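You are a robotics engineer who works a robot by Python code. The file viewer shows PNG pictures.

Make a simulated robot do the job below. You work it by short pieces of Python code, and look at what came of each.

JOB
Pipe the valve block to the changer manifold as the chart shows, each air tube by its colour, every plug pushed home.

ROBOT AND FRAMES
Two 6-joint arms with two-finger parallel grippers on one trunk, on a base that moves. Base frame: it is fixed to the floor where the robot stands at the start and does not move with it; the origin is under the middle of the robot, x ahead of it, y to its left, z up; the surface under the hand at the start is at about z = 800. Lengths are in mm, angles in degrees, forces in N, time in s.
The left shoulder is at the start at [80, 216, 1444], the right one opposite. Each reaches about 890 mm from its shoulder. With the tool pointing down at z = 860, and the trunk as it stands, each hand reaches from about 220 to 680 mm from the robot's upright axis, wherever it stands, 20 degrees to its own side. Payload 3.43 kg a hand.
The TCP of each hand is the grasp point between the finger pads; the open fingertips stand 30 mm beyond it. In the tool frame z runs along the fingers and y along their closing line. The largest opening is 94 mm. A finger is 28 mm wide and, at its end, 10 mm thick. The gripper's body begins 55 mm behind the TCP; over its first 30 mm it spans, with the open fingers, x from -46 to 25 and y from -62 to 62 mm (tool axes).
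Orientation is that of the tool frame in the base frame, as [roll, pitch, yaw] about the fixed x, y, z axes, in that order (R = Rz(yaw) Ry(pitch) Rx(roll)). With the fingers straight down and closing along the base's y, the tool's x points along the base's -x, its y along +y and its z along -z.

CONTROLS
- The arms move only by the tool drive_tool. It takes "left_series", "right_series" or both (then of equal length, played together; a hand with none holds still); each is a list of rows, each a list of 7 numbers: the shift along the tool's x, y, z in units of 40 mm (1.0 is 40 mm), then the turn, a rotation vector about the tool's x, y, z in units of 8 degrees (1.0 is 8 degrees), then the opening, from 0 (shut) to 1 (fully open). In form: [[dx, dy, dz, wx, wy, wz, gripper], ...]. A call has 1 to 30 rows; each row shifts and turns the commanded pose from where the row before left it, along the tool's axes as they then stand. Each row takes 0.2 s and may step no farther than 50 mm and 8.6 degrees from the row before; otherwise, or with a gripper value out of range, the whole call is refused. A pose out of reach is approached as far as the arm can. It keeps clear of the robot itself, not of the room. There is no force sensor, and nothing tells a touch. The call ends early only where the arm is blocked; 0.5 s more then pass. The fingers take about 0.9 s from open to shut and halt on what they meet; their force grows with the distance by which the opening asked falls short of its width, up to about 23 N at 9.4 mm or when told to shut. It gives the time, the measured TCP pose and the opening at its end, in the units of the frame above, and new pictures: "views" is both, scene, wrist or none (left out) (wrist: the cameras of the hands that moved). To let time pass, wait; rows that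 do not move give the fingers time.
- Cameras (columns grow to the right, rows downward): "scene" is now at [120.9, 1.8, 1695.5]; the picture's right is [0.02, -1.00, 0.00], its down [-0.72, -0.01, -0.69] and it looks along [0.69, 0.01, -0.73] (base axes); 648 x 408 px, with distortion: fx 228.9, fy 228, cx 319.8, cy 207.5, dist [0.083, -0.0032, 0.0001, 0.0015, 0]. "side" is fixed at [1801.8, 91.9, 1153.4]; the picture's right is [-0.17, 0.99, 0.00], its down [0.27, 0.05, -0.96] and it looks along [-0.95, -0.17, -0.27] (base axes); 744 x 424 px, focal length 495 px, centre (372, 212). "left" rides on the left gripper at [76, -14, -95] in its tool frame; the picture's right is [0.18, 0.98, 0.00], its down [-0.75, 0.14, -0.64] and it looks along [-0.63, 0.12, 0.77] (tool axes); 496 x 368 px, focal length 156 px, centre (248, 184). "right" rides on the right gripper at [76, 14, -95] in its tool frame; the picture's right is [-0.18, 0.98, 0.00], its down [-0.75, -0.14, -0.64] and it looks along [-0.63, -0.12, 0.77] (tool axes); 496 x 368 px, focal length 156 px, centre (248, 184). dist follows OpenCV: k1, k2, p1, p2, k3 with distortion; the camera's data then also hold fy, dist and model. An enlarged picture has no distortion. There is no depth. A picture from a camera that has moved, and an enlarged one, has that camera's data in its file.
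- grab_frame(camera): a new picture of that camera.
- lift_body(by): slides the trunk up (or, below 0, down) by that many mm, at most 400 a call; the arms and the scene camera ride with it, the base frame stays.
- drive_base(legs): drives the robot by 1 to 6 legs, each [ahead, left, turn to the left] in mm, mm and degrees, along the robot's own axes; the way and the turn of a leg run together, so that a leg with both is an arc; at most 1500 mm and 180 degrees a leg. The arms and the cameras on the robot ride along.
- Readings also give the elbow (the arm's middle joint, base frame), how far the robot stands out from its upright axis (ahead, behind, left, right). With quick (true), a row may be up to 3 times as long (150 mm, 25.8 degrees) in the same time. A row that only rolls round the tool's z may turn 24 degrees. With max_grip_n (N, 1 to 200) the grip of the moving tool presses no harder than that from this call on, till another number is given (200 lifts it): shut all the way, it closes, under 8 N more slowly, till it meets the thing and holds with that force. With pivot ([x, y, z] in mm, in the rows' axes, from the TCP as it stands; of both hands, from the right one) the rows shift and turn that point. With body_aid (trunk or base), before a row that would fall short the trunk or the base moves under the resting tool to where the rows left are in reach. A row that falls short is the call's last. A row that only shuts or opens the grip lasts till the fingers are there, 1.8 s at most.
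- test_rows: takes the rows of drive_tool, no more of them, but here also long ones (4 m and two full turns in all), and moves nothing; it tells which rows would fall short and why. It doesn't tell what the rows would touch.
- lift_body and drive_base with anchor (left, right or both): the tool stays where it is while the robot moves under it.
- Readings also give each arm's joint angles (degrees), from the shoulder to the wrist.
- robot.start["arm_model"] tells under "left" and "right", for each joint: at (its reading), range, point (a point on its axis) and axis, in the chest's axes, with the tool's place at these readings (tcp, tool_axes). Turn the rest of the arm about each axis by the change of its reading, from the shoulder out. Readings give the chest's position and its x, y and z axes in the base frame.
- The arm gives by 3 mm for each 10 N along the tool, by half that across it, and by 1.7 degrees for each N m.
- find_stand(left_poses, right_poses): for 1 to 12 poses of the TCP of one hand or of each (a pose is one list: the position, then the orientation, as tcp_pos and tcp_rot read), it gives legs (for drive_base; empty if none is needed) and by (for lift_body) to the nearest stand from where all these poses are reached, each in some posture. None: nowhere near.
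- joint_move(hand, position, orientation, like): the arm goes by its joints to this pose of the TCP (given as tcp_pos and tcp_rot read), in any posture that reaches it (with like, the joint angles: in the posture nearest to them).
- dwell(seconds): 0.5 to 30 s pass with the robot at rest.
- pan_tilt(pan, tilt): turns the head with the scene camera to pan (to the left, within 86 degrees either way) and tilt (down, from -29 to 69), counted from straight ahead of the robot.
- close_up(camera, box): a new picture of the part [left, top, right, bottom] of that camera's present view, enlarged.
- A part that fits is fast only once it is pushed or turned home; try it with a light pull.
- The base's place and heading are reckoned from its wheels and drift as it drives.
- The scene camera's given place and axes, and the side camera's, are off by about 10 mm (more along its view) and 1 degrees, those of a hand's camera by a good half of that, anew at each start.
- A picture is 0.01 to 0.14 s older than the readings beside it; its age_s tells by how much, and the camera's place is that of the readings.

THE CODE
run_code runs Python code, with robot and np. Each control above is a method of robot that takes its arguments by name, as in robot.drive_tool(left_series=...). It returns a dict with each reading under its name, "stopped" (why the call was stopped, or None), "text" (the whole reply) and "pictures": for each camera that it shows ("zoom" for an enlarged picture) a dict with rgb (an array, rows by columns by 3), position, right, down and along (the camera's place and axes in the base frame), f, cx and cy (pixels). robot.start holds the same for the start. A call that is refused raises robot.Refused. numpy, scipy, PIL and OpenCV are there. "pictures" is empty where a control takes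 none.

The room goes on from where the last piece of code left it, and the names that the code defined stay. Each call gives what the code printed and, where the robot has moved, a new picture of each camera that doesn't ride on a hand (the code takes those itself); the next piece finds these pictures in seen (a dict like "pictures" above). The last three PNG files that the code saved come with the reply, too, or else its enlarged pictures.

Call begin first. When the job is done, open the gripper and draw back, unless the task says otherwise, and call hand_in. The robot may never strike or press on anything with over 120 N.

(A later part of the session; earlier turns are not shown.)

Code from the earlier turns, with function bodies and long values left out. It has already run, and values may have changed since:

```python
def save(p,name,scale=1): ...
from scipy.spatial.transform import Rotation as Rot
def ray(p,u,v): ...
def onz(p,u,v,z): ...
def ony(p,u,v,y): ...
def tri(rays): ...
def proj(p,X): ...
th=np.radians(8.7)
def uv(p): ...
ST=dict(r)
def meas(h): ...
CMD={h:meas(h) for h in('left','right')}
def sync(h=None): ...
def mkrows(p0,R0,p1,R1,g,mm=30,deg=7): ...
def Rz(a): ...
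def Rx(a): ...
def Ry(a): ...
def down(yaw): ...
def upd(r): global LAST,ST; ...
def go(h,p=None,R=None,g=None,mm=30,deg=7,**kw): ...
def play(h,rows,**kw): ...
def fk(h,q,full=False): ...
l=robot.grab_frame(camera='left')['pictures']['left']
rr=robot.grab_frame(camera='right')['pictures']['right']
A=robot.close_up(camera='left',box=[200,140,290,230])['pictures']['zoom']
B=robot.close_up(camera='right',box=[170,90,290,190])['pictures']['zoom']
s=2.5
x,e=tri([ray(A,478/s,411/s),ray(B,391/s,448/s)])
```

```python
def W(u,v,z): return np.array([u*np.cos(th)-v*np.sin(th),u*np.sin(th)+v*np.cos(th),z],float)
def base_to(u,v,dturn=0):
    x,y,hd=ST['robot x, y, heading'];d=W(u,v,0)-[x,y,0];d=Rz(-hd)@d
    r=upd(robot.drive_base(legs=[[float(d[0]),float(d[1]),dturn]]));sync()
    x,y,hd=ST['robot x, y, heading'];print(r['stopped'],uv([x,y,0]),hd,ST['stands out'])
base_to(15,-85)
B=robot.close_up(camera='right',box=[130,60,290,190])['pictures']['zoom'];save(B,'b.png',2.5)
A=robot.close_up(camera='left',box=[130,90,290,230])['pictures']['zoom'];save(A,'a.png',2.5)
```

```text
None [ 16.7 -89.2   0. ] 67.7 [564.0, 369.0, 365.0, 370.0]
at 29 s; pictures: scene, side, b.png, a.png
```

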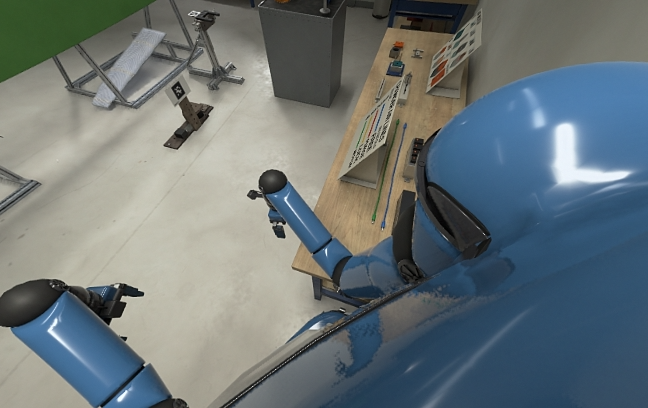

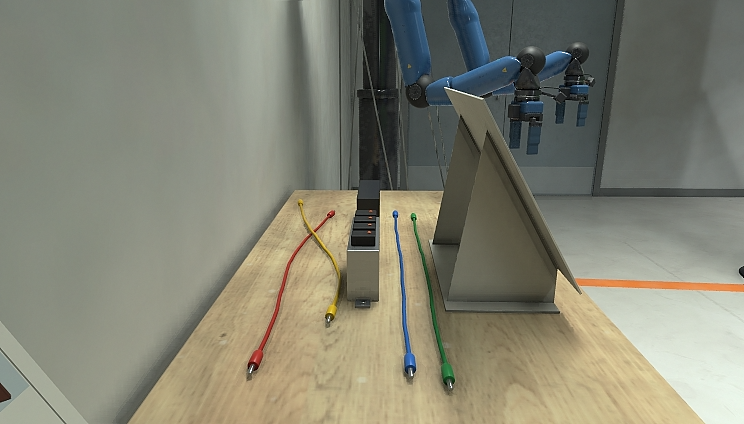

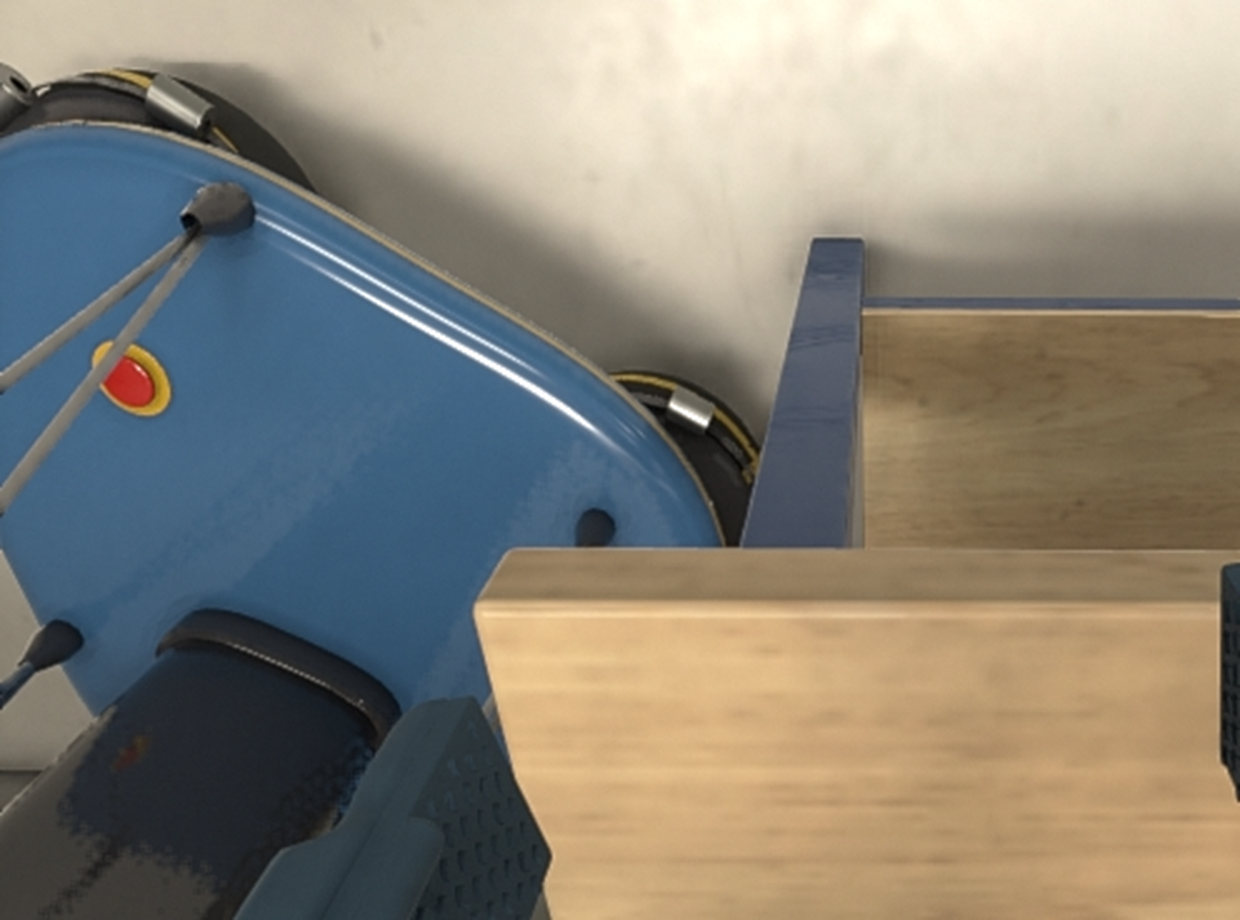

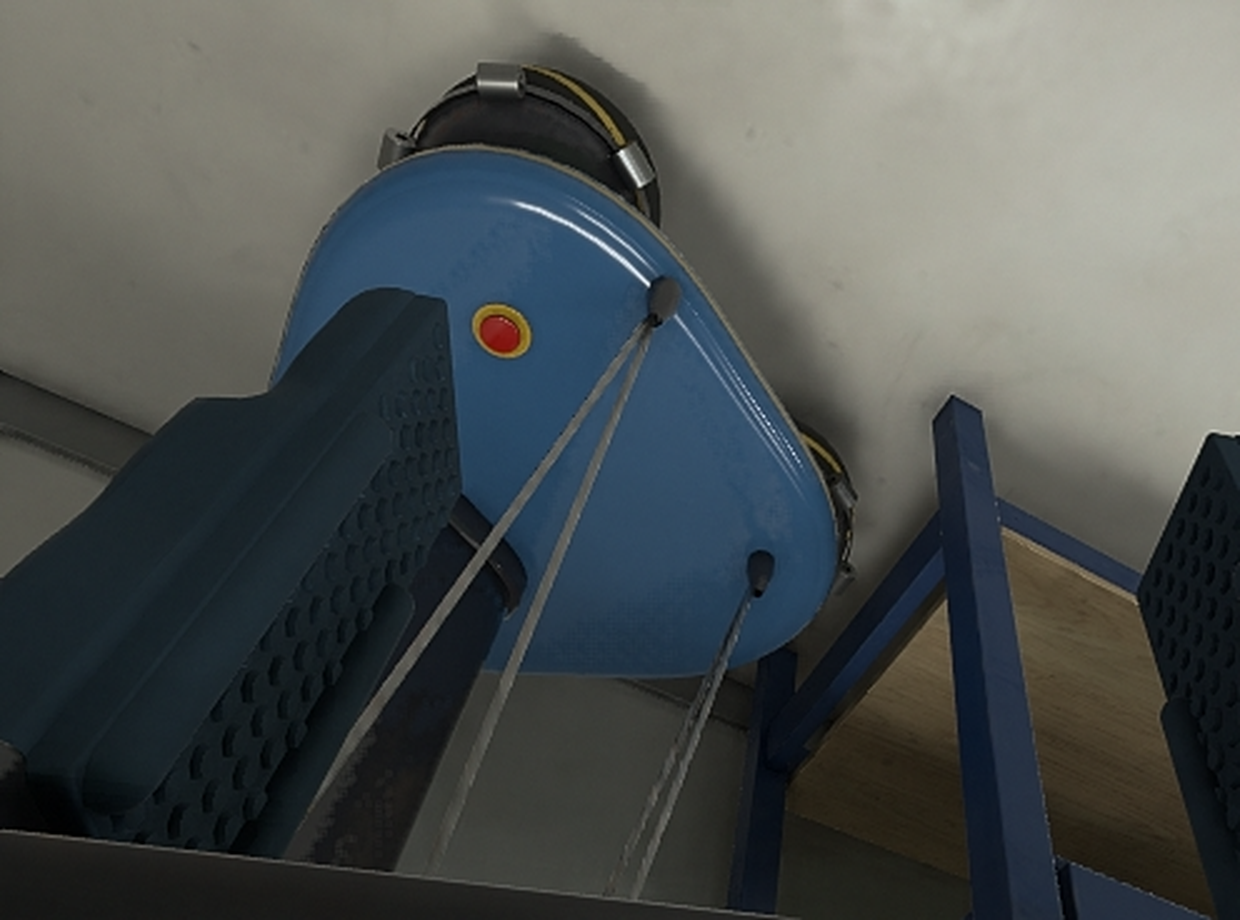

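```python
from scipy.optimize import least_squares
YAW=np.degrees(th)
def RB(lean=0,pitch=0,yaw=0): return down(YAW+90+yaw)@Rx(-lean)@Ry(-pitch)
def chest():
    return np.array(ST['chest position'],float),np.array(ST['chest axes'],float).T
def ik(h,p,R,q0=None,dz=0):
    c,C=chest();c=c+[0,0,dz];pl=C.T@(p-c);Rl=C.T@R
    idx=[0,1,3,4,5,6];q0=np.array(ST[h+'_joint angles'] if q0 is None else q0,float)
    def f(x):
        q=np.zeros(7);q[idx]=x;a,b=fk(h,q)
        return np.r_[a-pl,200*Rot.from_matrix(b.T@Rl).as_rotvec()]
    s=least_squares(f,q0[idx]);q=np.zeros(7);q[idx]=s.x
    pts=fk(h,q,True)[2]@C.T+c
    return q,float(np.linalg.norm(s.fun)),pts
print(uv(CMD['right'][0]))
q,e,pts=ik('right',W(500,-60,965),down(150));print(q,e,[uv(p) for p in pts[[1,3,5]]])
go('right',W(490,60,965),down(125))
go('right',W(560,-110,960),RB())
go('right',W(650,-115,925),RB())
print(ST['right_joint angles'])
def shot(h='right',box=None,name=None,sc=2.5):
    p=robot.grab_frame(camera=h)['pictures'][h] if box is None else robot.close_up(camera=h,box=box)['pictures']['zoom']
    if h in('left','right'): p['tcp']=meas(h);p['cmd']=(CMD[h][0].copy(),CMD[h][1].copy())
    if name: save(p,name,sc)
    return p
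a=shot(name='a.png')
```

```text
[434.9 212.8 966.5]
[  44.2  -12.     0.   124.9   -0.1 -112.9   53.5] 2.6701628857522765e-13 [array([ 241.3, -128.8, 1442.6]), array([ 203.4, -138.4, 1080.4]), array([ 500.1,  -59.9, 1170. ])]
  pose error [-3.   2.  -0.7] 0.3
[57.4, 8.7, 0.0, 94.6, -0.1, -103.5, 91.6]
at 34 s; pictures: scene, side, a.png
```

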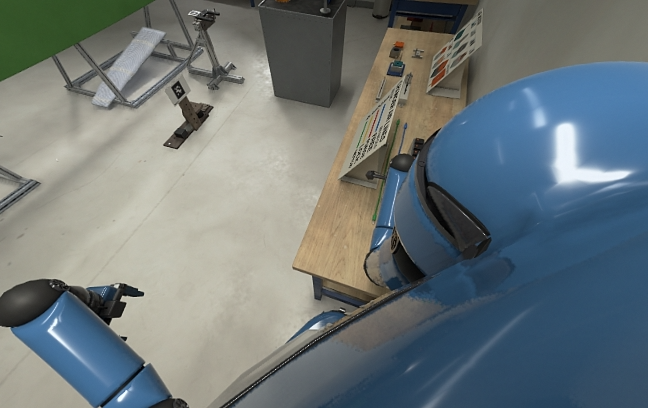

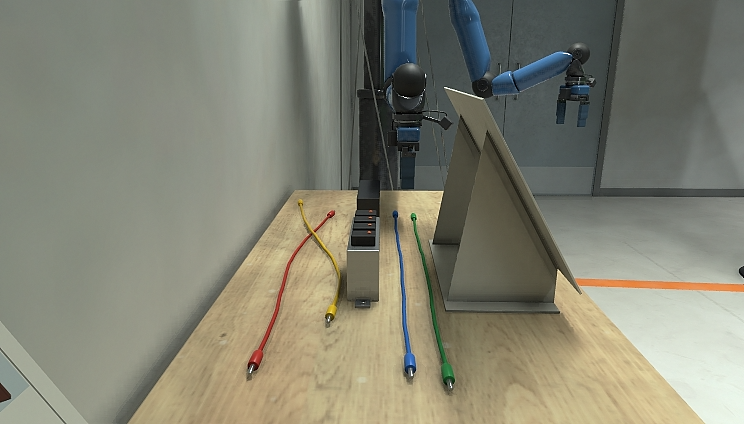

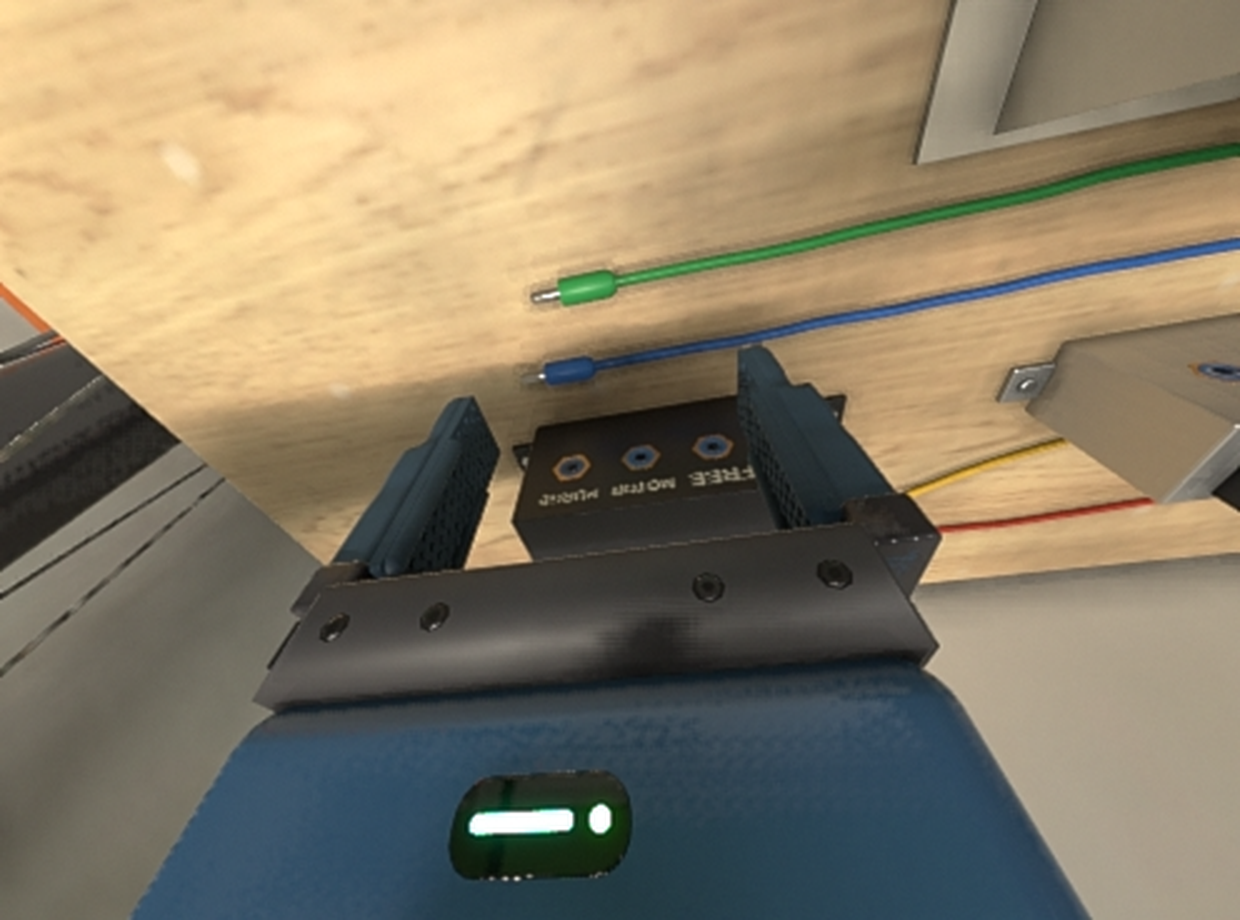

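```python
go('right',W(670,-125,910),RB())
a=shot(box=[200,130,310,212],name='a.png')
b=shot(box=[170,80,260,147],name='b.png')
c=shot('side',box=[340,50,470,230],name='c.png',sc=2)
print(uv(meas('right')[0]),ST['right_tcp_rot'])
```

```text
pose error [-1.2  2.2 -2.6] 0.3
[ 669.2 -122.6  907.4] [-179.8, 0.1, 98.9]
at 35 s; pictures: scene, side, a.png, b.png, c.png
```

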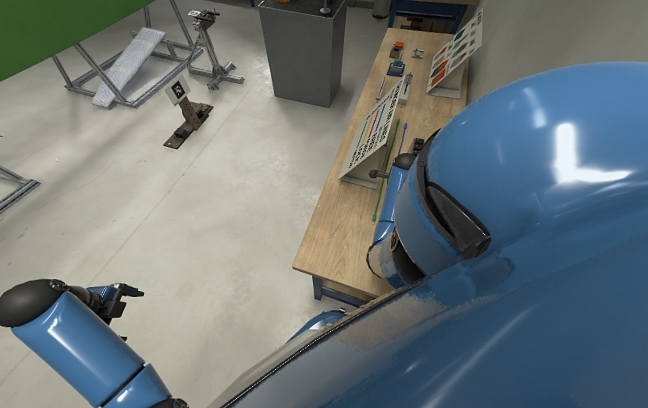

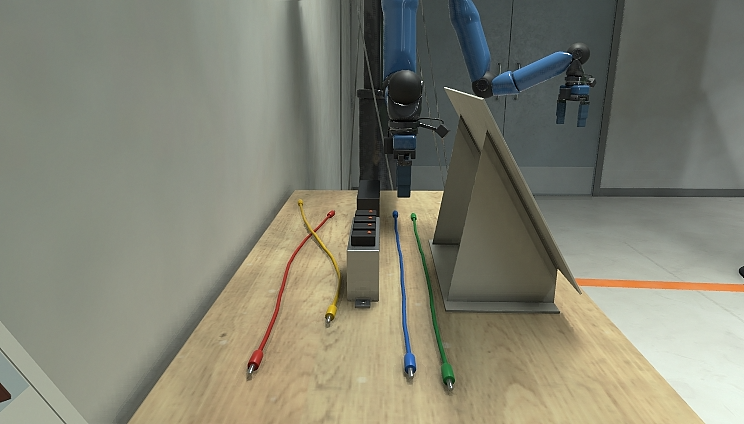

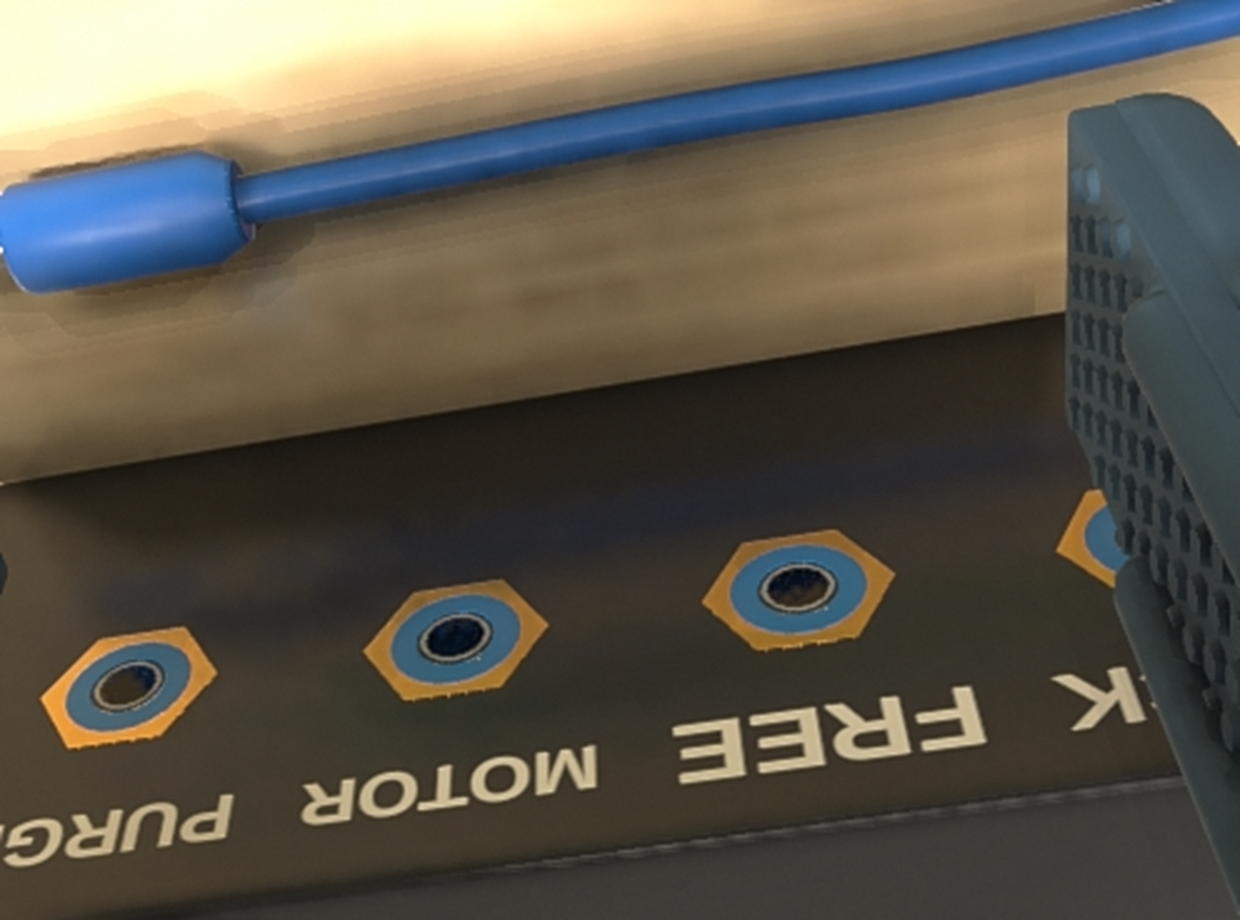

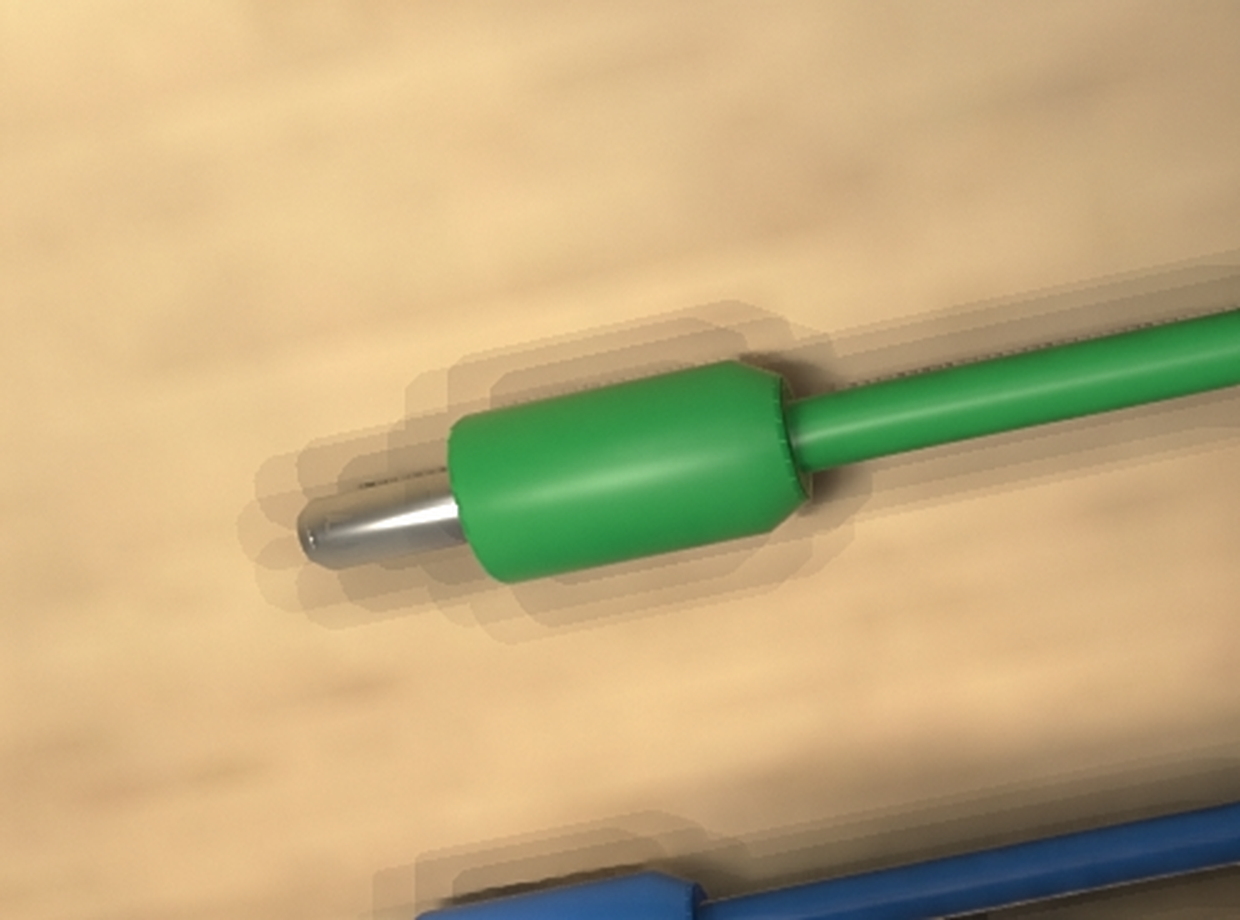

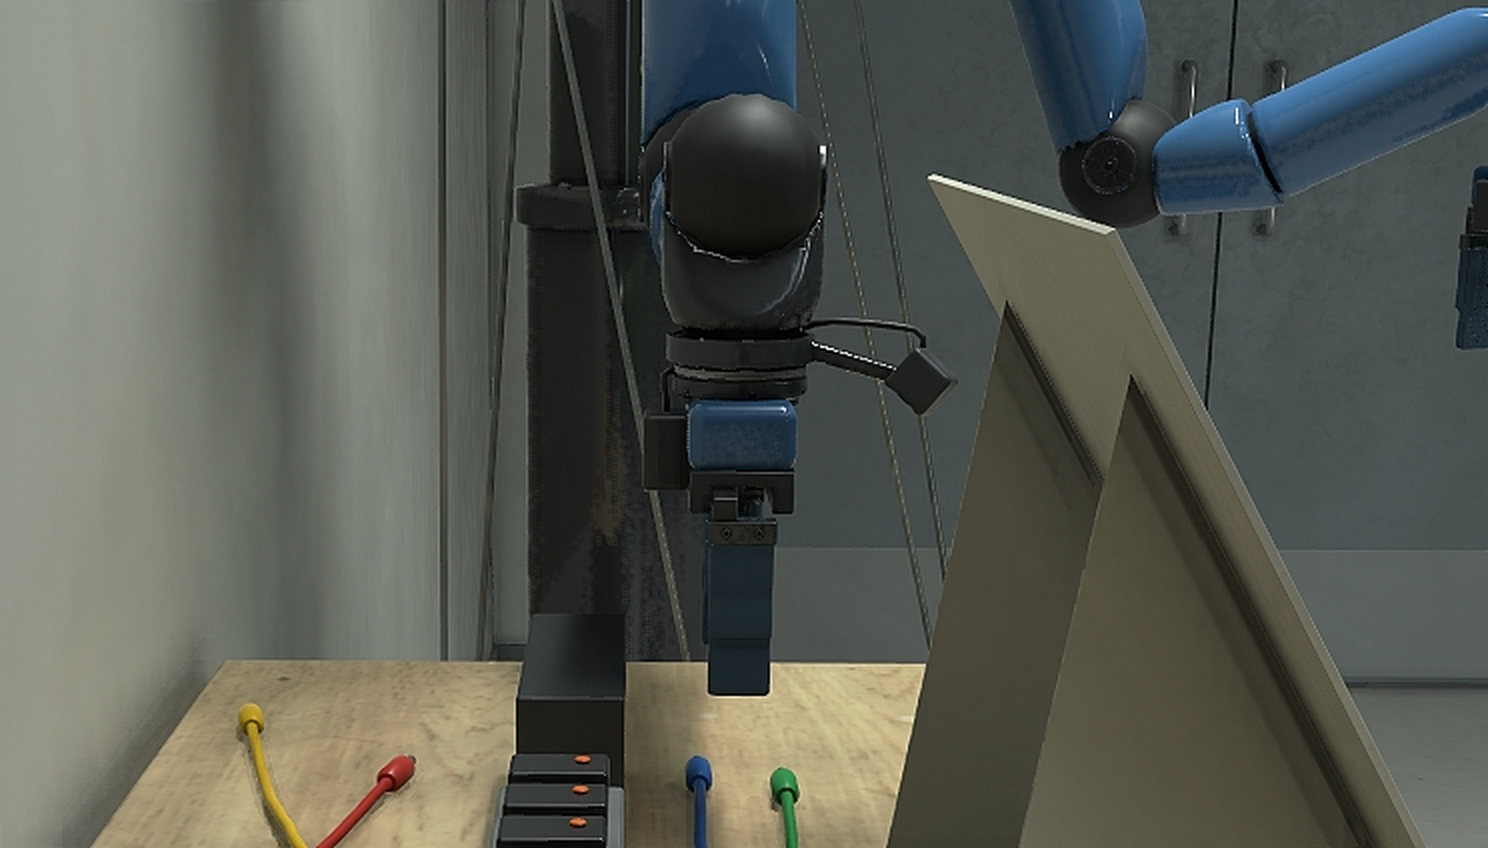

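```python
import cv2
def camT(p):
    return np.array(p['position'],float),np.array([p['right'],p['down'],p['along']]).T
pc,Rc=camT(a);pt,Rt=a['tcp']
np.set_printoptions(precision=2,suppress=True)
print(Rt.T@(pc-pt));print(Rt.T@Rc)
def onv(p,u,v,vv):
    o,d=ray(p,u,v);o=uv(o);d=uv(d);return o+d*(vv-o[1])/d[1]
PM0=[onv(a,x/2.5,y/2.5,-184) for x,y in((128,686),(455,638),(797,589))];print(PM0)
PM0.append(2*PM0[2]-PM0[1]);PM0=[W(*p) for p in PM0]
def box_at(h,X,w=83,full=None):
    full=full or robot.grab_frame(camera=h)['pictures'][h]
    c=proj(full,X);H,Wd=full['rgb'].shape[:2];hh=w*H/Wd
    x0=min(max(c[0]-w/2,0),Wd-w);y0=min(max(c[1]-hh/2,0),H-hh)
    return [int(round(x0)),int(round(y0)),int(round(x0+w)),int(round(y0+hh))]
def ringdet(p,X,dbg=None):
    c=proj(p,X);im=p['rgb'].astype(float);H,Wd=im.shape[:2]
    rad=p['f']*7.5/((np.array(X)-p['position'])@p['along'])
    if not(rad<c[0]<Wd-rad and rad<c[1]<H-rad): return None
    m=((im[...,2]-im[...,0])>0.22*im[...,2]+8)&(im[...,1]>0.68*im[...,2])&(im[...,2]>70)
    m=cv2.morphologyEx(m.astype(np.uint8),cv2.MORPH_OPEN,np.ones((2,2),np.uint8)) if False else m.astype(np.uint8)
    cs,_=cv2.findContours(m,cv2.RETR_EXTERNAL,cv2.CHAIN_APPROX_NONE);best=None
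    for k in cs:
        if len(k)<20: continue
        e=cv2.fitEllipse(k);ar=cv2.contourArea(k);ea=np.pi*e[1][0]*e[1][1]/4
        d=np.hypot(e[0][0]-c[0],e[0][1]-c[1])
        if d<2.2*rad and 0.6*rad<max(e[1])/2<1.5*rad and abs(ar/ea-1)<0.04 and (best is None or d<best[0]): best=(d,e)
    if best is None: return None
    e=best[1]
    if dbg is not None: cv2.ellipse(dbg,e,(255,0,0),1)
    return np.array(e[0])+0.5
OBS=[]
def survey(Xs,ids,show=None):
    full=shot();outs=[]
    for X,i in zip(Xs,ids):
        c=proj(full,X)
        if not(10<c[0]<486 and 10<c[1]<358): continue
        p=shot(box=box_at('right',X,83,full));dbg=p['rgb'].copy();d=ringdet(p,X,dbg)
        outs.append(cv2.resize(dbg,(248,184)))
        if d is not None:
            OBS.append(dict(id=i,d=d,**{k:v for k,v in p.items() if k!='rgb'}))
    return outs
o=survey(PM0,['m0','m1','m2','m3']);save(np.hstack(o),'a.png',1.5);print([(x['id'],x['d']) for x in OBS])
```

```text
[ 74.75  15.75 -95.79]
[[-0.19 -0.75 -0.63]
 [ 0.98 -0.14 -0.12]
 [ 0.   -0.64  0.77]]
[array([ 606.64, -184.  ,  842.17]), array([ 648.31, -184.  ,  841.67]), array([ 690.02, -184.  ,  841.39])]
[('m0', array([246.23, 185.27])), ('m1', array([247.09, 183.94])), ('m2', array([250.52, 184.31]))]
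at 35 s; pictures: a.png
```

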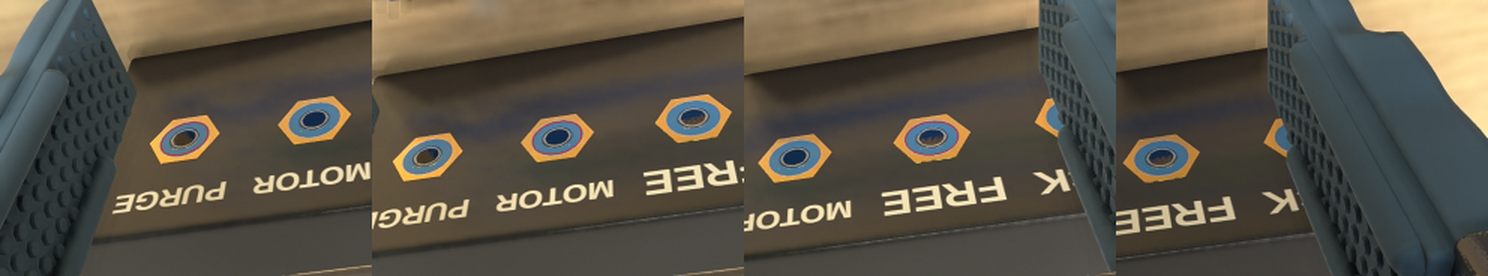

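```python
from scipy.spatial import cKDTree
def boxpts(lo,hi,st=6):
    ax=[np.linspace(l,h,max(2,int((h-l)/st)+1)) for l,h in zip(lo,hi)]
    g=np.stack(np.meshgrid(*ax,indexing='ij'),-1).reshape(-1,3)
    on=np.any(np.isclose(g,lo)|np.isclose(g,hi),1);return g[on]
def quad(a,b,c,d,st=6):
    a,b,c,d=map(lambda x:np.array(x,float),(a,b,c,d));n=int(max(np.linalg.norm(b-a),np.linalg.norm(c-d))/st)+2;m=int(max(np.linalg.norm(d-a),np.linalg.norm(c-b))/st)+2
    s,t=np.meshgrid(np.linspace(0,1,n),np.linspace(0,1,m));s=s.reshape(-1,1);t=t.reshape(-1,1)
    return (1-t)*((1-s)*a+s*b)+t*((1-s)*d+s*c)
def build_obs(du=0,dv=0,dz=0):
    ch=[quad((737,-55,1120),(1167,-57,1120),(1167,95,858),(737,97,858))]
    for u in(808,1098): ch.append(quad((u,-76,805),(u,90,805),(u,60,900),(u,-25,1062)))
    ch.append(quad((790,-81,806),(1118,-82,806),(1118,92,806),(790,92,806)))
    O={'chart':np.vstack(ch),'man':boxpts((582,-234,802),(757,-184,886),3),'valve':np.vstack([boxpts((910,-234,802),(1086,-184,886),3),boxpts((922,-229,886),(1074,-189,908),3)])}
    return {k:cKDTree(v+[du,dv,dz]) for k,v in O.items()}
OB=build_obs();TZ=802
def hand_pts(gap):
    g=gap/2;P=[boxpts((-25,-57,-110),(25,57,-55),5),boxpts((-46,-21,-100),(-25,21,-55),5),boxpts((66,-8,-125),(102,36,-85),5)]
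    for s in(1,-1):
        y=sorted((s*g,s*(g+11)));P.append(boxpts((-14,y[0],0),(14,y[1],30),3))
        y=sorted((s*g,s*(g+16)));P.append(boxpts((-16,y[0],-55),(16,y[1],0),4))
    return np.vstack(P)
Rw=Rz(-YAW)
def clear(p,R,gap=94,dz=0,h='right',q0=None,arm=True):
    H=(hand_pts(gap)@R.T+p)@Rw.T;out={}
    S=[(p-R[:,2]*d,r) for d,r in((130,36),(160,42),(185,43),(205,44))]
    if arm:
        q,e,pts=ik(h,p,R,q0,dz)
        S+=[(pts[5]+(pts[3]-pts[5])*t,44+10*t) for t in np.linspace(0,1,12)]+[(pts[3]+(pts[1]-pts[3])*t,58) for t in np.linspace(0,1,12)]
        out['q']=np.round(q[[0,1,3,4,5,6]]).astype(int).tolist();out['ikerr']=round(e,1)
    C=np.array([s[0] for s in S])@Rw.T;r=np.array([s[1] for s in S])
    for k,t in OB.items(): out[k]=round(float(min(t.query(H)[0].min(),(t.query(C)[0]-r).min())))
    out['table']=round(float(min(H[:,2].min(),(C[:,2]-r).min())-TZ));out['wall']=round(float(min(H[:,1].min(),(C[:,1]-r).min())+462))
    return out
poses=[(640,-130,885,0,0,0),(690,-140,870,0,0,0),(620,-80,880,0,10,0),(660,-110,890,20,0,0),(600,-100,890,0,0,30),(680,-110,890,0,0,-20),(640,-110,950,0,-10,0),(660,-110,885,-15,5,10),(690,-125,880,28,8,0)]
for P in poses: print(P,clear(W(*P[:3]),RB(*P[3:])))
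```

```text
(640, -130, 885, 0, 0, 0) {'q': [59, 7, 90, 0, -97, 90], 'ikerr': 0.0, 'chart': 69, 'man': 38, 'valve': 210, 'table': 53, 'wall': 276}
(690, -140, 870, 0, 0, 0) {'q': [61, 15, 77, 0, -92, 88], 'ikerr': 0.0, 'chart': 49, 'man': 28, 'valve': 159, 'table': 38, 'wall': 273}
(620, -80, 880, 0, 10, 0) {'q': [47, 5, 91, -10, -98, 101], 'ikerr': 0.0, 'chart': 73, 'man': 85, 'valve': 244, 'table': 46, 'wall': 277}
(660, -110, 890, 20, 0, 0) {'q': [56, -1, 98, -1, -77, 93], 'ikerr': 0.0, 'chart': 78, 'man': 56, 'valve': 195, 'table': 40, 'wall': 277}
(600, -100, 890, 0, 0, 30) {'q': [55, 0, 99, 0, -99, 64], 'ikerr': 0.0, 'chart': 102, 'man': 48, 'valve': 268, 'table': 58, 'wall': 277}
(680, -110, 890, 0, 0, -20) {'q': [57, 13, 83, 0, -96, 112], 'ikerr': 0.0, 'chart': 23, 'man': 38, 'valve': 178, 'table': 58, 'wall': 277}
(640, -110, 950, 0, -10, 0) {'q': [62, 8, 100, 11, -108, 91], 'ikerr': 0.0, 'chart': 61, 'man': 73, 'valve': 224, 'table': 116, 'wall': 272}
(660, -110, 885, -15, 5, 10) {'q': [54, 19, 73, -6, -106, 84], 'ikerr': 0.0, 'chart': 8, 'man': 47, 'valve': 193, 'table': 38, 'wall': 277}
(690, -125, 880, 28, 8, 0) {'q': [54, 0, 93, -11, -66, 99], 'ikerr': 0.0, 'chart': 65, 'man': 41, 'valve': 161, 'table': 23, 'wall': 277}
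at 35 s; pictures: none, as the robot has not moved
```

```python
def mv(p=None,R=None,g=None,h='right',**kw):
    p0,R0=CMD[h];p=p0 if p is None else p;R=R0 if R is None else R
    sync(h);return go(h,p,R,g,**kw)
poses=[(640,-130,885,0,0,0),(690,-140,870,0,0,0),(620,-80,880,0,10,0),(660,-110,890,20,0,0),(600,-100,890,0,0,30),(665,-110,890,0,0,-20),(640,-110,950,0,-10,0),(620,-110,885,-15,5,10),(690,-125,885,28,8,0),(650,-140,865,0,8,0)]
for P in poses:
    n=len(OBS);mv(W(*P[:3]),RB(*P[3:]));survey(PM0,['m0','m1','m2','m3'])
    f=shot();pc,Rc=camT(f);pt,Rt=meas('right')
    print(P,uv(pt)-P[:3],Rt.T@(pc-pt),[x['id'] for x in OBS[n:]])
```

```text
(640, -130, 885, 0, 0, 0) [ 1.27 -0.3   0.  ] [ 76.26  13.78 -94.95] ['m0', 'm1']
(690, -140, 870, 0, 0, 0) [-0.7  -0.38  0.6 ] [ 75.31  13.99 -94.77] ['m1', 'm2', 'm3']
(620, -80, 880, 0, 10, 0) [-0.48 -1.35  0.3 ] [ 77.8   14.88 -95.74] ['m0', 'm1']
(660, -110, 890, 20, 0, 0) [-1.68 -0.75 -0.7 ] [ 76.32  15.1  -94.93] ['m0', 'm1', 'm2']
(600, -100, 890, 0, 0, 30) [0.86 1.78 1.3 ] [ 76.65  15.79 -93.51] ['m0']
(665, -110, 890, 0, 0, -20) [ 3.46  0.02 -0.1 ] [ 76.02  13.95 -93.79] ['m0', 'm1', 'm2']
  pose error [-3.47 -0.77  0.8 ] 0.2
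(640, -110, 950, 0, -10, 0) [-3.55 -0.24  0.8 ] [ 76.96  15.18 -94.76] ['m0', 'm1', 'm2']
(620, -110, 885, -15, 5, 10) [ 0.13 -0.47  0.1 ] [ 77.02  14.36 -96.05] ['m0', 'm1']
(690, -125, 885, 28, 8, 0) [-0.82  1.03 -0.1 ] [ 76.9   15.01 -94.31] ['m1', 'm2', 'm3']
(650, -140, 865, 0, 8, 0) [ 0.24 -2.39  0.4 ] [ 77.74  15.58 -95.09] ['m0', 'm1', 'm2']
at 49 s; pictures: scene, side, 131_zoom.png, 132_zoom.png, 133_zoom.png
```

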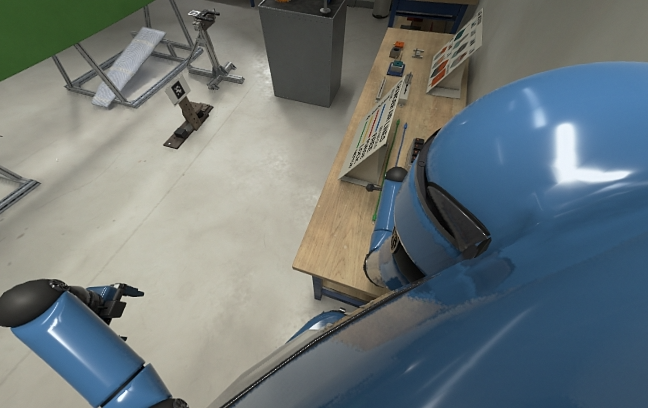

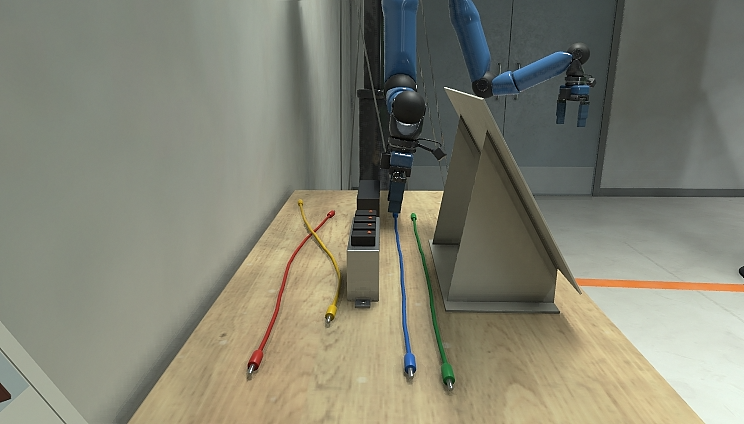

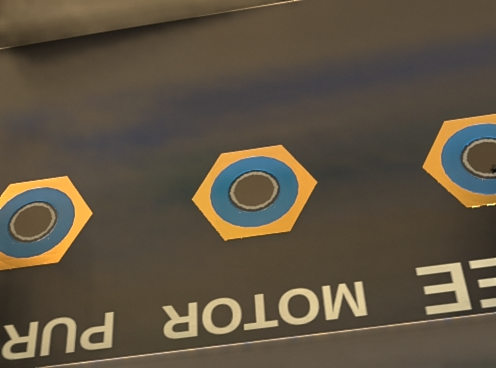

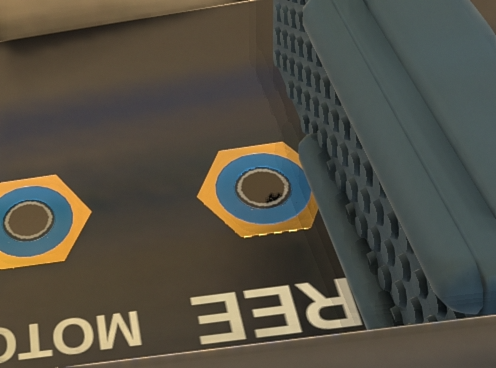

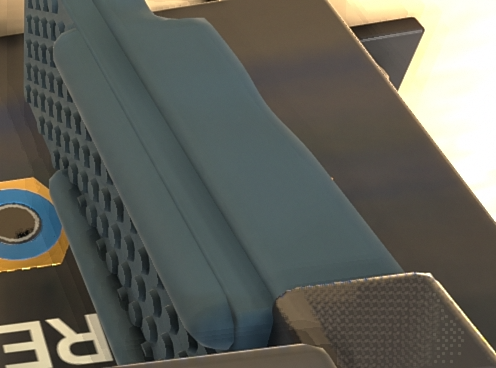

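```python
def bundle(obs,P0,prior=True,usetcp=False):
    ids=sorted(P0);x0=np.r_[np.zeros(6),np.concatenate([P0[i] for i in ids])]
    def res(x):
        dR=Rot.from_rotvec(np.radians(x[3:6])).as_matrix();out=[]
        for o in obs:
            pc,Rc=camT(o)
            if usetcp: pc=o['tcp'][0]+o['tcp'][1]@CN;Rc=o['tcp'][1]@RN
            pc=pc+Rc@x[:3];Rc=Rc@dR
            X=x[6+3*ids.index(o['id']):][:3];d=Rc.T@(X-pc)
            out+=[d[0]-d[2]*(o['d'][0]-o['cx'])/o['f'],d[1]-d[2]*(o['d'][1]-o['cy'])/o['f']]
        return np.r_[out,x[:3]/4*0.3,x[3:6]/0.5*0.3]
    s=least_squares(res,x0,loss='soft_l1',f_scale=0.5)
    return s.x[:6],{i:s.x[6+3*k:9+3*k] for k,i in enumerate(ids)},s.fun[:-6].reshape(-1,2)
CN=np.mean([o['tcp'][1].T@(o['position']-o['tcp'][0]) for o in OBS],0)
RN=Rot.from_matrix([o['tcp'][1].T@camT(o)[1] for o in OBS]).mean().as_matrix();print(CN,RN)
P0={f'm{i}':PM0[i] for i in range(4)}
for ut in(False,True):
    dc,PP,rs=bundle(OBS,P0,usetcp=ut);print(dc,{k:uv(v) for k,v in PP.items()},rs.std(0))
dc,PP,rs=bundle(OBS,P0);print(np.c_[rs,[int(o['id'][1]) for o in OBS]])
```

```text
[ 76.46  14.84 -94.9 ] [[-0.18 -0.75 -0.63]
 [ 0.98 -0.14 -0.12]
 [ 0.   -0.64  0.77]]
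[ 8.1  -1.4  -3.63  0.07 -0.26  1.  ] {'m0': array([ 617.  , -176.31,  848.6 ]), 'm1': array([ 657.23, -176.51,  849.11]), 'm2': array([ 697.56, -176.23,  850.04]), 'm3': array([ 736.29, -173.25,  853.35])} [0.51 0.37]
[ 2.09  0.27  0.06 -0.21  0.7  -0.02] {'m0': array([ 614.81, -178.07,  850.1 ]), 'm1': array([ 654.28, -178.33,  849.59]), 'm2': array([ 694.08, -178.23,  849.43]), 'm3': array([ 733.97, -177.67,  849.73])} [0.31 0.52]
[[-0.01 -0.31  0.  ]
 [-0.18 -0.28  1.  ]
 [-0.16 -0.35  2.  ]
 [-0.09  0.33  0.  ]
 [-0.15  0.43  1.  ]
 [ 0.92 -0.39  1.  ]
 [ 0.77 -0.31  2.  ]
 [ 0.1  -0.45  3.  ]
 [ 0.13 -0.08  0.  ]
 [ 0.06  0.11  1.  ]
 [ 0.39 -0.41  0.  ]
 [ 0.28 -0.2   1.  ]
 [ 0.61 -0.14  2.  ]
 [-0.67  1.44  0.  ]
 [ 0.09  0.07  0.  ]
 [ 0.08  0.16  1.  ]
 [ 0.2   0.21  2.  ]
 [-0.34 -0.11  0.  ]
 [-0.4   0.06  1.  ]
 [-0.12 -0.08  2.  ]
 [ 1.05 -0.03  0.  ]
 [ 0.84  0.06  1.  ]
 [-0.18  0.01  1.  ]
 [-0.17  0.29  2.  ]
 [ 0.02  0.49  3.  ]
 [-0.91 -0.12  0.  ]
 [-0.97  0.17  1.  ]
 [-0.85  0.3   2.  ]]
at 49 s; pictures: none, as the robot has not moved
```

```python
CN=np.array([76.3,14.3,-95.0])
def tool_of(p):
    pc,Rc=camT(p);U,_,Vt=np.linalg.svd(Rc@RN.T);R1=U@Vt;p1=pc-R1@CN
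    p2,R2=p['tcp'];return (p1+p2)/2,Rot.from_matrix([R1,R2]).mean().as_matrix()
def bundle2(obs,rows):
    keys=sorted(rows);x0=np.r_[np.zeros(6),np.concatenate([rows[k] for k in keys])]
    T=[tool_of(o) for o in obs]
    def port(x,i):
        k=keys.index(i[0]);c=x[6+5*k:11+5*k];return c[:3]+(int(i[1])-1.5)*c[4]*np.array([np.cos(np.radians(c[3])),np.sin(np.radians(c[3])),0])
    def res(x):
        dR=Rot.from_rotvec(np.radians(x[3:6])).as_matrix();out=[]
        for o,(pt,Rt) in zip(obs,T):
            pc=pt+Rt@(CN+x[:3]);Rc=Rt@RN@dR;d=Rc.T@(port(x,o['id'])-pc)
            out+=[d[0]-d[2]*(o['d'][0]-o['cx'])/o['f'],d[1]-d[2]*(o['d'][1]-o['cy'])/o['f']]
        return np.r_[out,x[:3]/4*0.6,x[3:6]/0.5*0.6]
    s=least_squares(res,x0,loss='soft_l1',f_scale=0.7)
    return s.x,{k+str(i):port(s.x,k+str(i)) for k in keys for i in range(4)},s.fun[:-6].reshape(-1,2)
ROWS={'m':np.r_[W(674,-178,850),8.7,40]}
X,PP,rs=bundle2(OBS,ROWS);print(X,{k:uv(v) for k,v in PP.items()},rs.std(0))
OB=build_obs(4,6,6);TZ=808
for dz in(-330,):
  for P in [(900,-135,900,10,0,0),(930,-135,874,0,0,0),(960,-135,880,15,0,0),(1000,-135,880,25,0,0),(1050,-135,880,36,0,0),(1040,-135,880,32,0,0)]:
    print(P,clear(W(*P[:3]),RB(*P[3:]),dz=dz,q0=[60,70,0,30,0,-90,90]))
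```

```text
[  0.77   5.01  -0.87  -0.2    0.21   0.25 694.25 -73.16 849.83   8.76
  39.91] {'m0': array([ 615.33, -177.39,  849.83]), 'm1': array([ 655.24, -177.35,  849.83]), 'm2': array([ 695.16, -177.31,  849.83]), 'm3': array([ 735.07, -177.27,  849.83])} [0.35 0.32]
(900, -135, 900, 10, 0, 0) {'q': [60, 60, 61, 0, -112, 89], 'ikerr': 0.0, 'chart': 34, 'man': 31, 'valve': 29, 'table': 52, 'wall': 273}
(930, -135, 874, 0, 0, 0) {'q': [60, 81, 12, 0, -93, 89], 'ikerr': 4.0, 'chart': 43, 'man': 109, 'valve': 15, 'table': 36, 'wall': 273}
(960, -135, 880, 15, 0, 0) {'q': [60, 69, 38, 0, -92, 89], 'ikerr': 0.0, 'chart': 43, 'man': 76, 'valve': 14, 'table': 28, 'wall': 273}
(1000, -135, 880, 25, 0, 0) {'q': [60, 71, 32, 0, -78, 89], 'ikerr': 0.0, 'chart': 44, 'man': 87, 'valve': 7, 'table': 20, 'wall': 273}
(1050, -135, 880, 36, 0, 0) {'q': [60, 78, 12, 0, -54, 89], 'ikerr': 6.1, 'chart': 46, 'man': 125, 'valve': 2, 'table': 14, 'wall': 273}
(1040, -135, 880, 32, 0, 0) {'q': [60, 79, 12, 0, -58, 89], 'ikerr': 6.8, 'chart': 46, 'man': 131, 'valve': 3, 'table': 16, 'wall': 273}
at 49 s; pictures: none, as the robot has not moved
```

```python
def hand_pts(gap):
    g=gap/2;P=[boxpts((-25,-57,-110),(25,57,-55),4),boxpts((-46,-21,-100),(-25,21,-60),3),boxpts((66,-4,-125),(102,40,-85),5)]
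    for s in(1,-1):
        y=sorted((s*g,s*(g+11)));P.append(boxpts((-14,y[0],0),(14,y[1],30),3))
        y=sorted((s*g,s*(g+16)));P.append(boxpts((-16,y[0],-55),(16,y[1],0),4))
    return np.vstack(P)
Q0=[60,50,0,60,0,-90,90]
for P,dz in [((680,-120,940,0,0,0),0),((850,-130,950,20,0,0),0),((850,-130,950,20,0,0),-150),((940,-125,935,22,0,0),-150),((940,-125,935,22,0,0),-330),((980,-115,900,20,0,0),-330),((1020,-110,900,32,0,0),-330),((1050,-110,905,42,5,0),-330),((940,-120,880,10,0,0),-330)]:
    print(P,dz,clear(W(*P[:3]),RB(*P[3:]),dz=dz,q0=Q0))
```

```text
(680, -120, 940, 0, 0, 0) 0 {'q': [58, 14, 91, 0, -105, 91], 'ikerr': 0.0, 'chart': 22, 'man': 48, 'valve': 182, 'table': 102, 'wall': 277}
(850, -130, 950, 20, 0, 0) 0 {'q': [59, 31, 64, 0, -75, 90], 'ikerr': 0.0, 'chart': 4, 'man': 57, 'valve': 49, 'table': 94, 'wall': 276}
(850, -130, 950, 20, 0, 0) -150 {'q': [59, 36, 83, 0, -99, 90], 'ikerr': 0.0, 'chart': 4, 'man': 57, 'valve': 49, 'table': 94, 'wall': 275}
(940, -125, 935, 22, 0, 0) -150 {'q': [59, 51, 52, 0, -81, 90], 'ikerr': 0.0, 'chart': 7, 'man': 125, 'valve': 40, 'table': 77, 'wall': 277}
(940, -125, 935, 22, 0, 0) -330 {'q': [59, 62, 62, 0, -102, 90], 'ikerr': 0.0, 'chart': 7, 'man': 42, 'valve': 40, 'table': 77, 'wall': 277}
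(980, -115, 900, 20, 0, 0) -330 {'q': [58, 71, 36, 0, -88, 91], 'ikerr': 0.0, 'chart': 16, 'man': 93, 'valve': 42, 'table': 44, 'wall': 277}
(1020, -110, 900, 32, 0, 0) -330 {'q': [58, 71, 34, -1, -73, 92], 'ikerr': 0.0, 'chart': 13, 'man': 90, 'valve': 37, 'table': 36, 'wall': 277}
(1050, -110, 905, 42, 5, 0) -330 {'q': [56, 71, 31, -8, -60, 96], 'ikerr': 0.0, 'chart': 9, 'man': 96, 'valve': 41, 'table': 35, 'wall': 277}
(940, -120, 880, 10, 0, 0) -330 {'q': [58, 69, 40, 0, -99, 91], 'ikerr': 0.0, 'chart': 31, 'man': 76, 'valve': 30, 'table': 32, 'wall': 277}
at 49 s; pictures: none, as the robot has not moved
```

```python
LIM=np.array([[-106,106],[-65,123],[13,146],[-163,163],[-114,114],[-171,171]])
def pathcheck(p1,R1,p0=None,R0=None,gap=None,dz=0,q0=None,n=None):
    if p0 is None: p0,R0=meas('right')
    gap=ST['right_finger_gap'] if gap is None else gap
    rv=Rot.from_matrix(R0.T@R1).as_rotvec();n=n or int(max(2,np.linalg.norm(p1-p0)/25,np.degrees(np.linalg.norm(rv))/10))
    q=np.array(ST['right_joint angles'] if q0 is None else q0,float);m={};bad=[]
    for t in np.linspace(0,1,n+1)[1:]:
        c=clear(p0+(p1-p0)*t,R0@Rot.from_rotvec(rv*t).as_matrix(),gap,dz,q0=q)
        q[[0,1,3,4,5,6]]=c['q']
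        if c['ikerr']>0.5 or np.any(c['q']<LIM[:,0]) or np.any(c['q']>LIM[:,1]): bad.append((round(t,2),c['q'],c['ikerr']))
        for k in('chart','man','valve','table','wall'): m[k]=min(m.get(k,1e9),c[k])
    return m,bad,q
def smv(P,g=None,minc=8,quiet=False,**kw):
    p=W(*P[:3]);R=RB(*P[3:]) if len(P)==6 else P[3]
    m,bad,q=pathcheck(p,R)
    if bad or min(m.values())<minc: raise RuntimeError(f'path refused {P[:3]} {m} {bad}')
    ok=mv(p,R,g,**kw)
    if not quiet: print(uv(meas('right')[0]),m,ST['right_joint angles'])
    if not ok: raise RuntimeError('move stopped')
def lift(by,anchor='right'):
    r=upd(robot.lift_body(by=by,anchor=anchor) if anchor else robot.lift_body(by=by));sync()
    print('chest',ST['chest position'],uv(meas('right')[0]),r['stopped'],ST['right_joint angles'])
smv((680,-145,935,0,0,0))
smv((850,-152,940,20,0,0))
lift(-150)
smv((940,-148,925,22,0,0))
lift(-180)
a=shot(name='a.png')
```

```text
pose error [-1.31  3.27  1.1 ] 0.3
[ 679.2  -141.57  936.1 ] {'chart': 35, 'man': 18, 'valve': 177, 'table': 49, 'wall': 271} [61.1, 13.6, 0.0, 90.2, -0.1, -104.0, 88.2]
  pose error [ 3.79 -0.92 -0.3 ] 0.4
[ 853.61 -153.48  939.7 ] {'chart': 20, 'man': 16, 'valve': 27, 'table': 84, 'wall': 264} [61.9, 32.0, 0.0, 60.4, 0.8, -72.7, 87.2]
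chest [28.2, -81.6, 1293.9] [ 852.78 -153.56  939.5 ] None [62.0, 35.7, 0.0, 81.3, 0.9, -96.9, 87.6]
[ 939.74 -148.56  926.7 ] {'chart': 30, 'man': 66, 'valve': 17, 'table': 67, 'wall': 264} [61.2, 50.6, 0.0, 50.5, 1.0, -79.5, 87.7]
chest [29.2, -81.0, 1114.3] [ 939.41 -146.78  927.8 ] None [61.1, 61.6, 0.0, 61.8, 1.0, -101.6, 88.1]
at 58 s; pictures: scene, side, a.png
```

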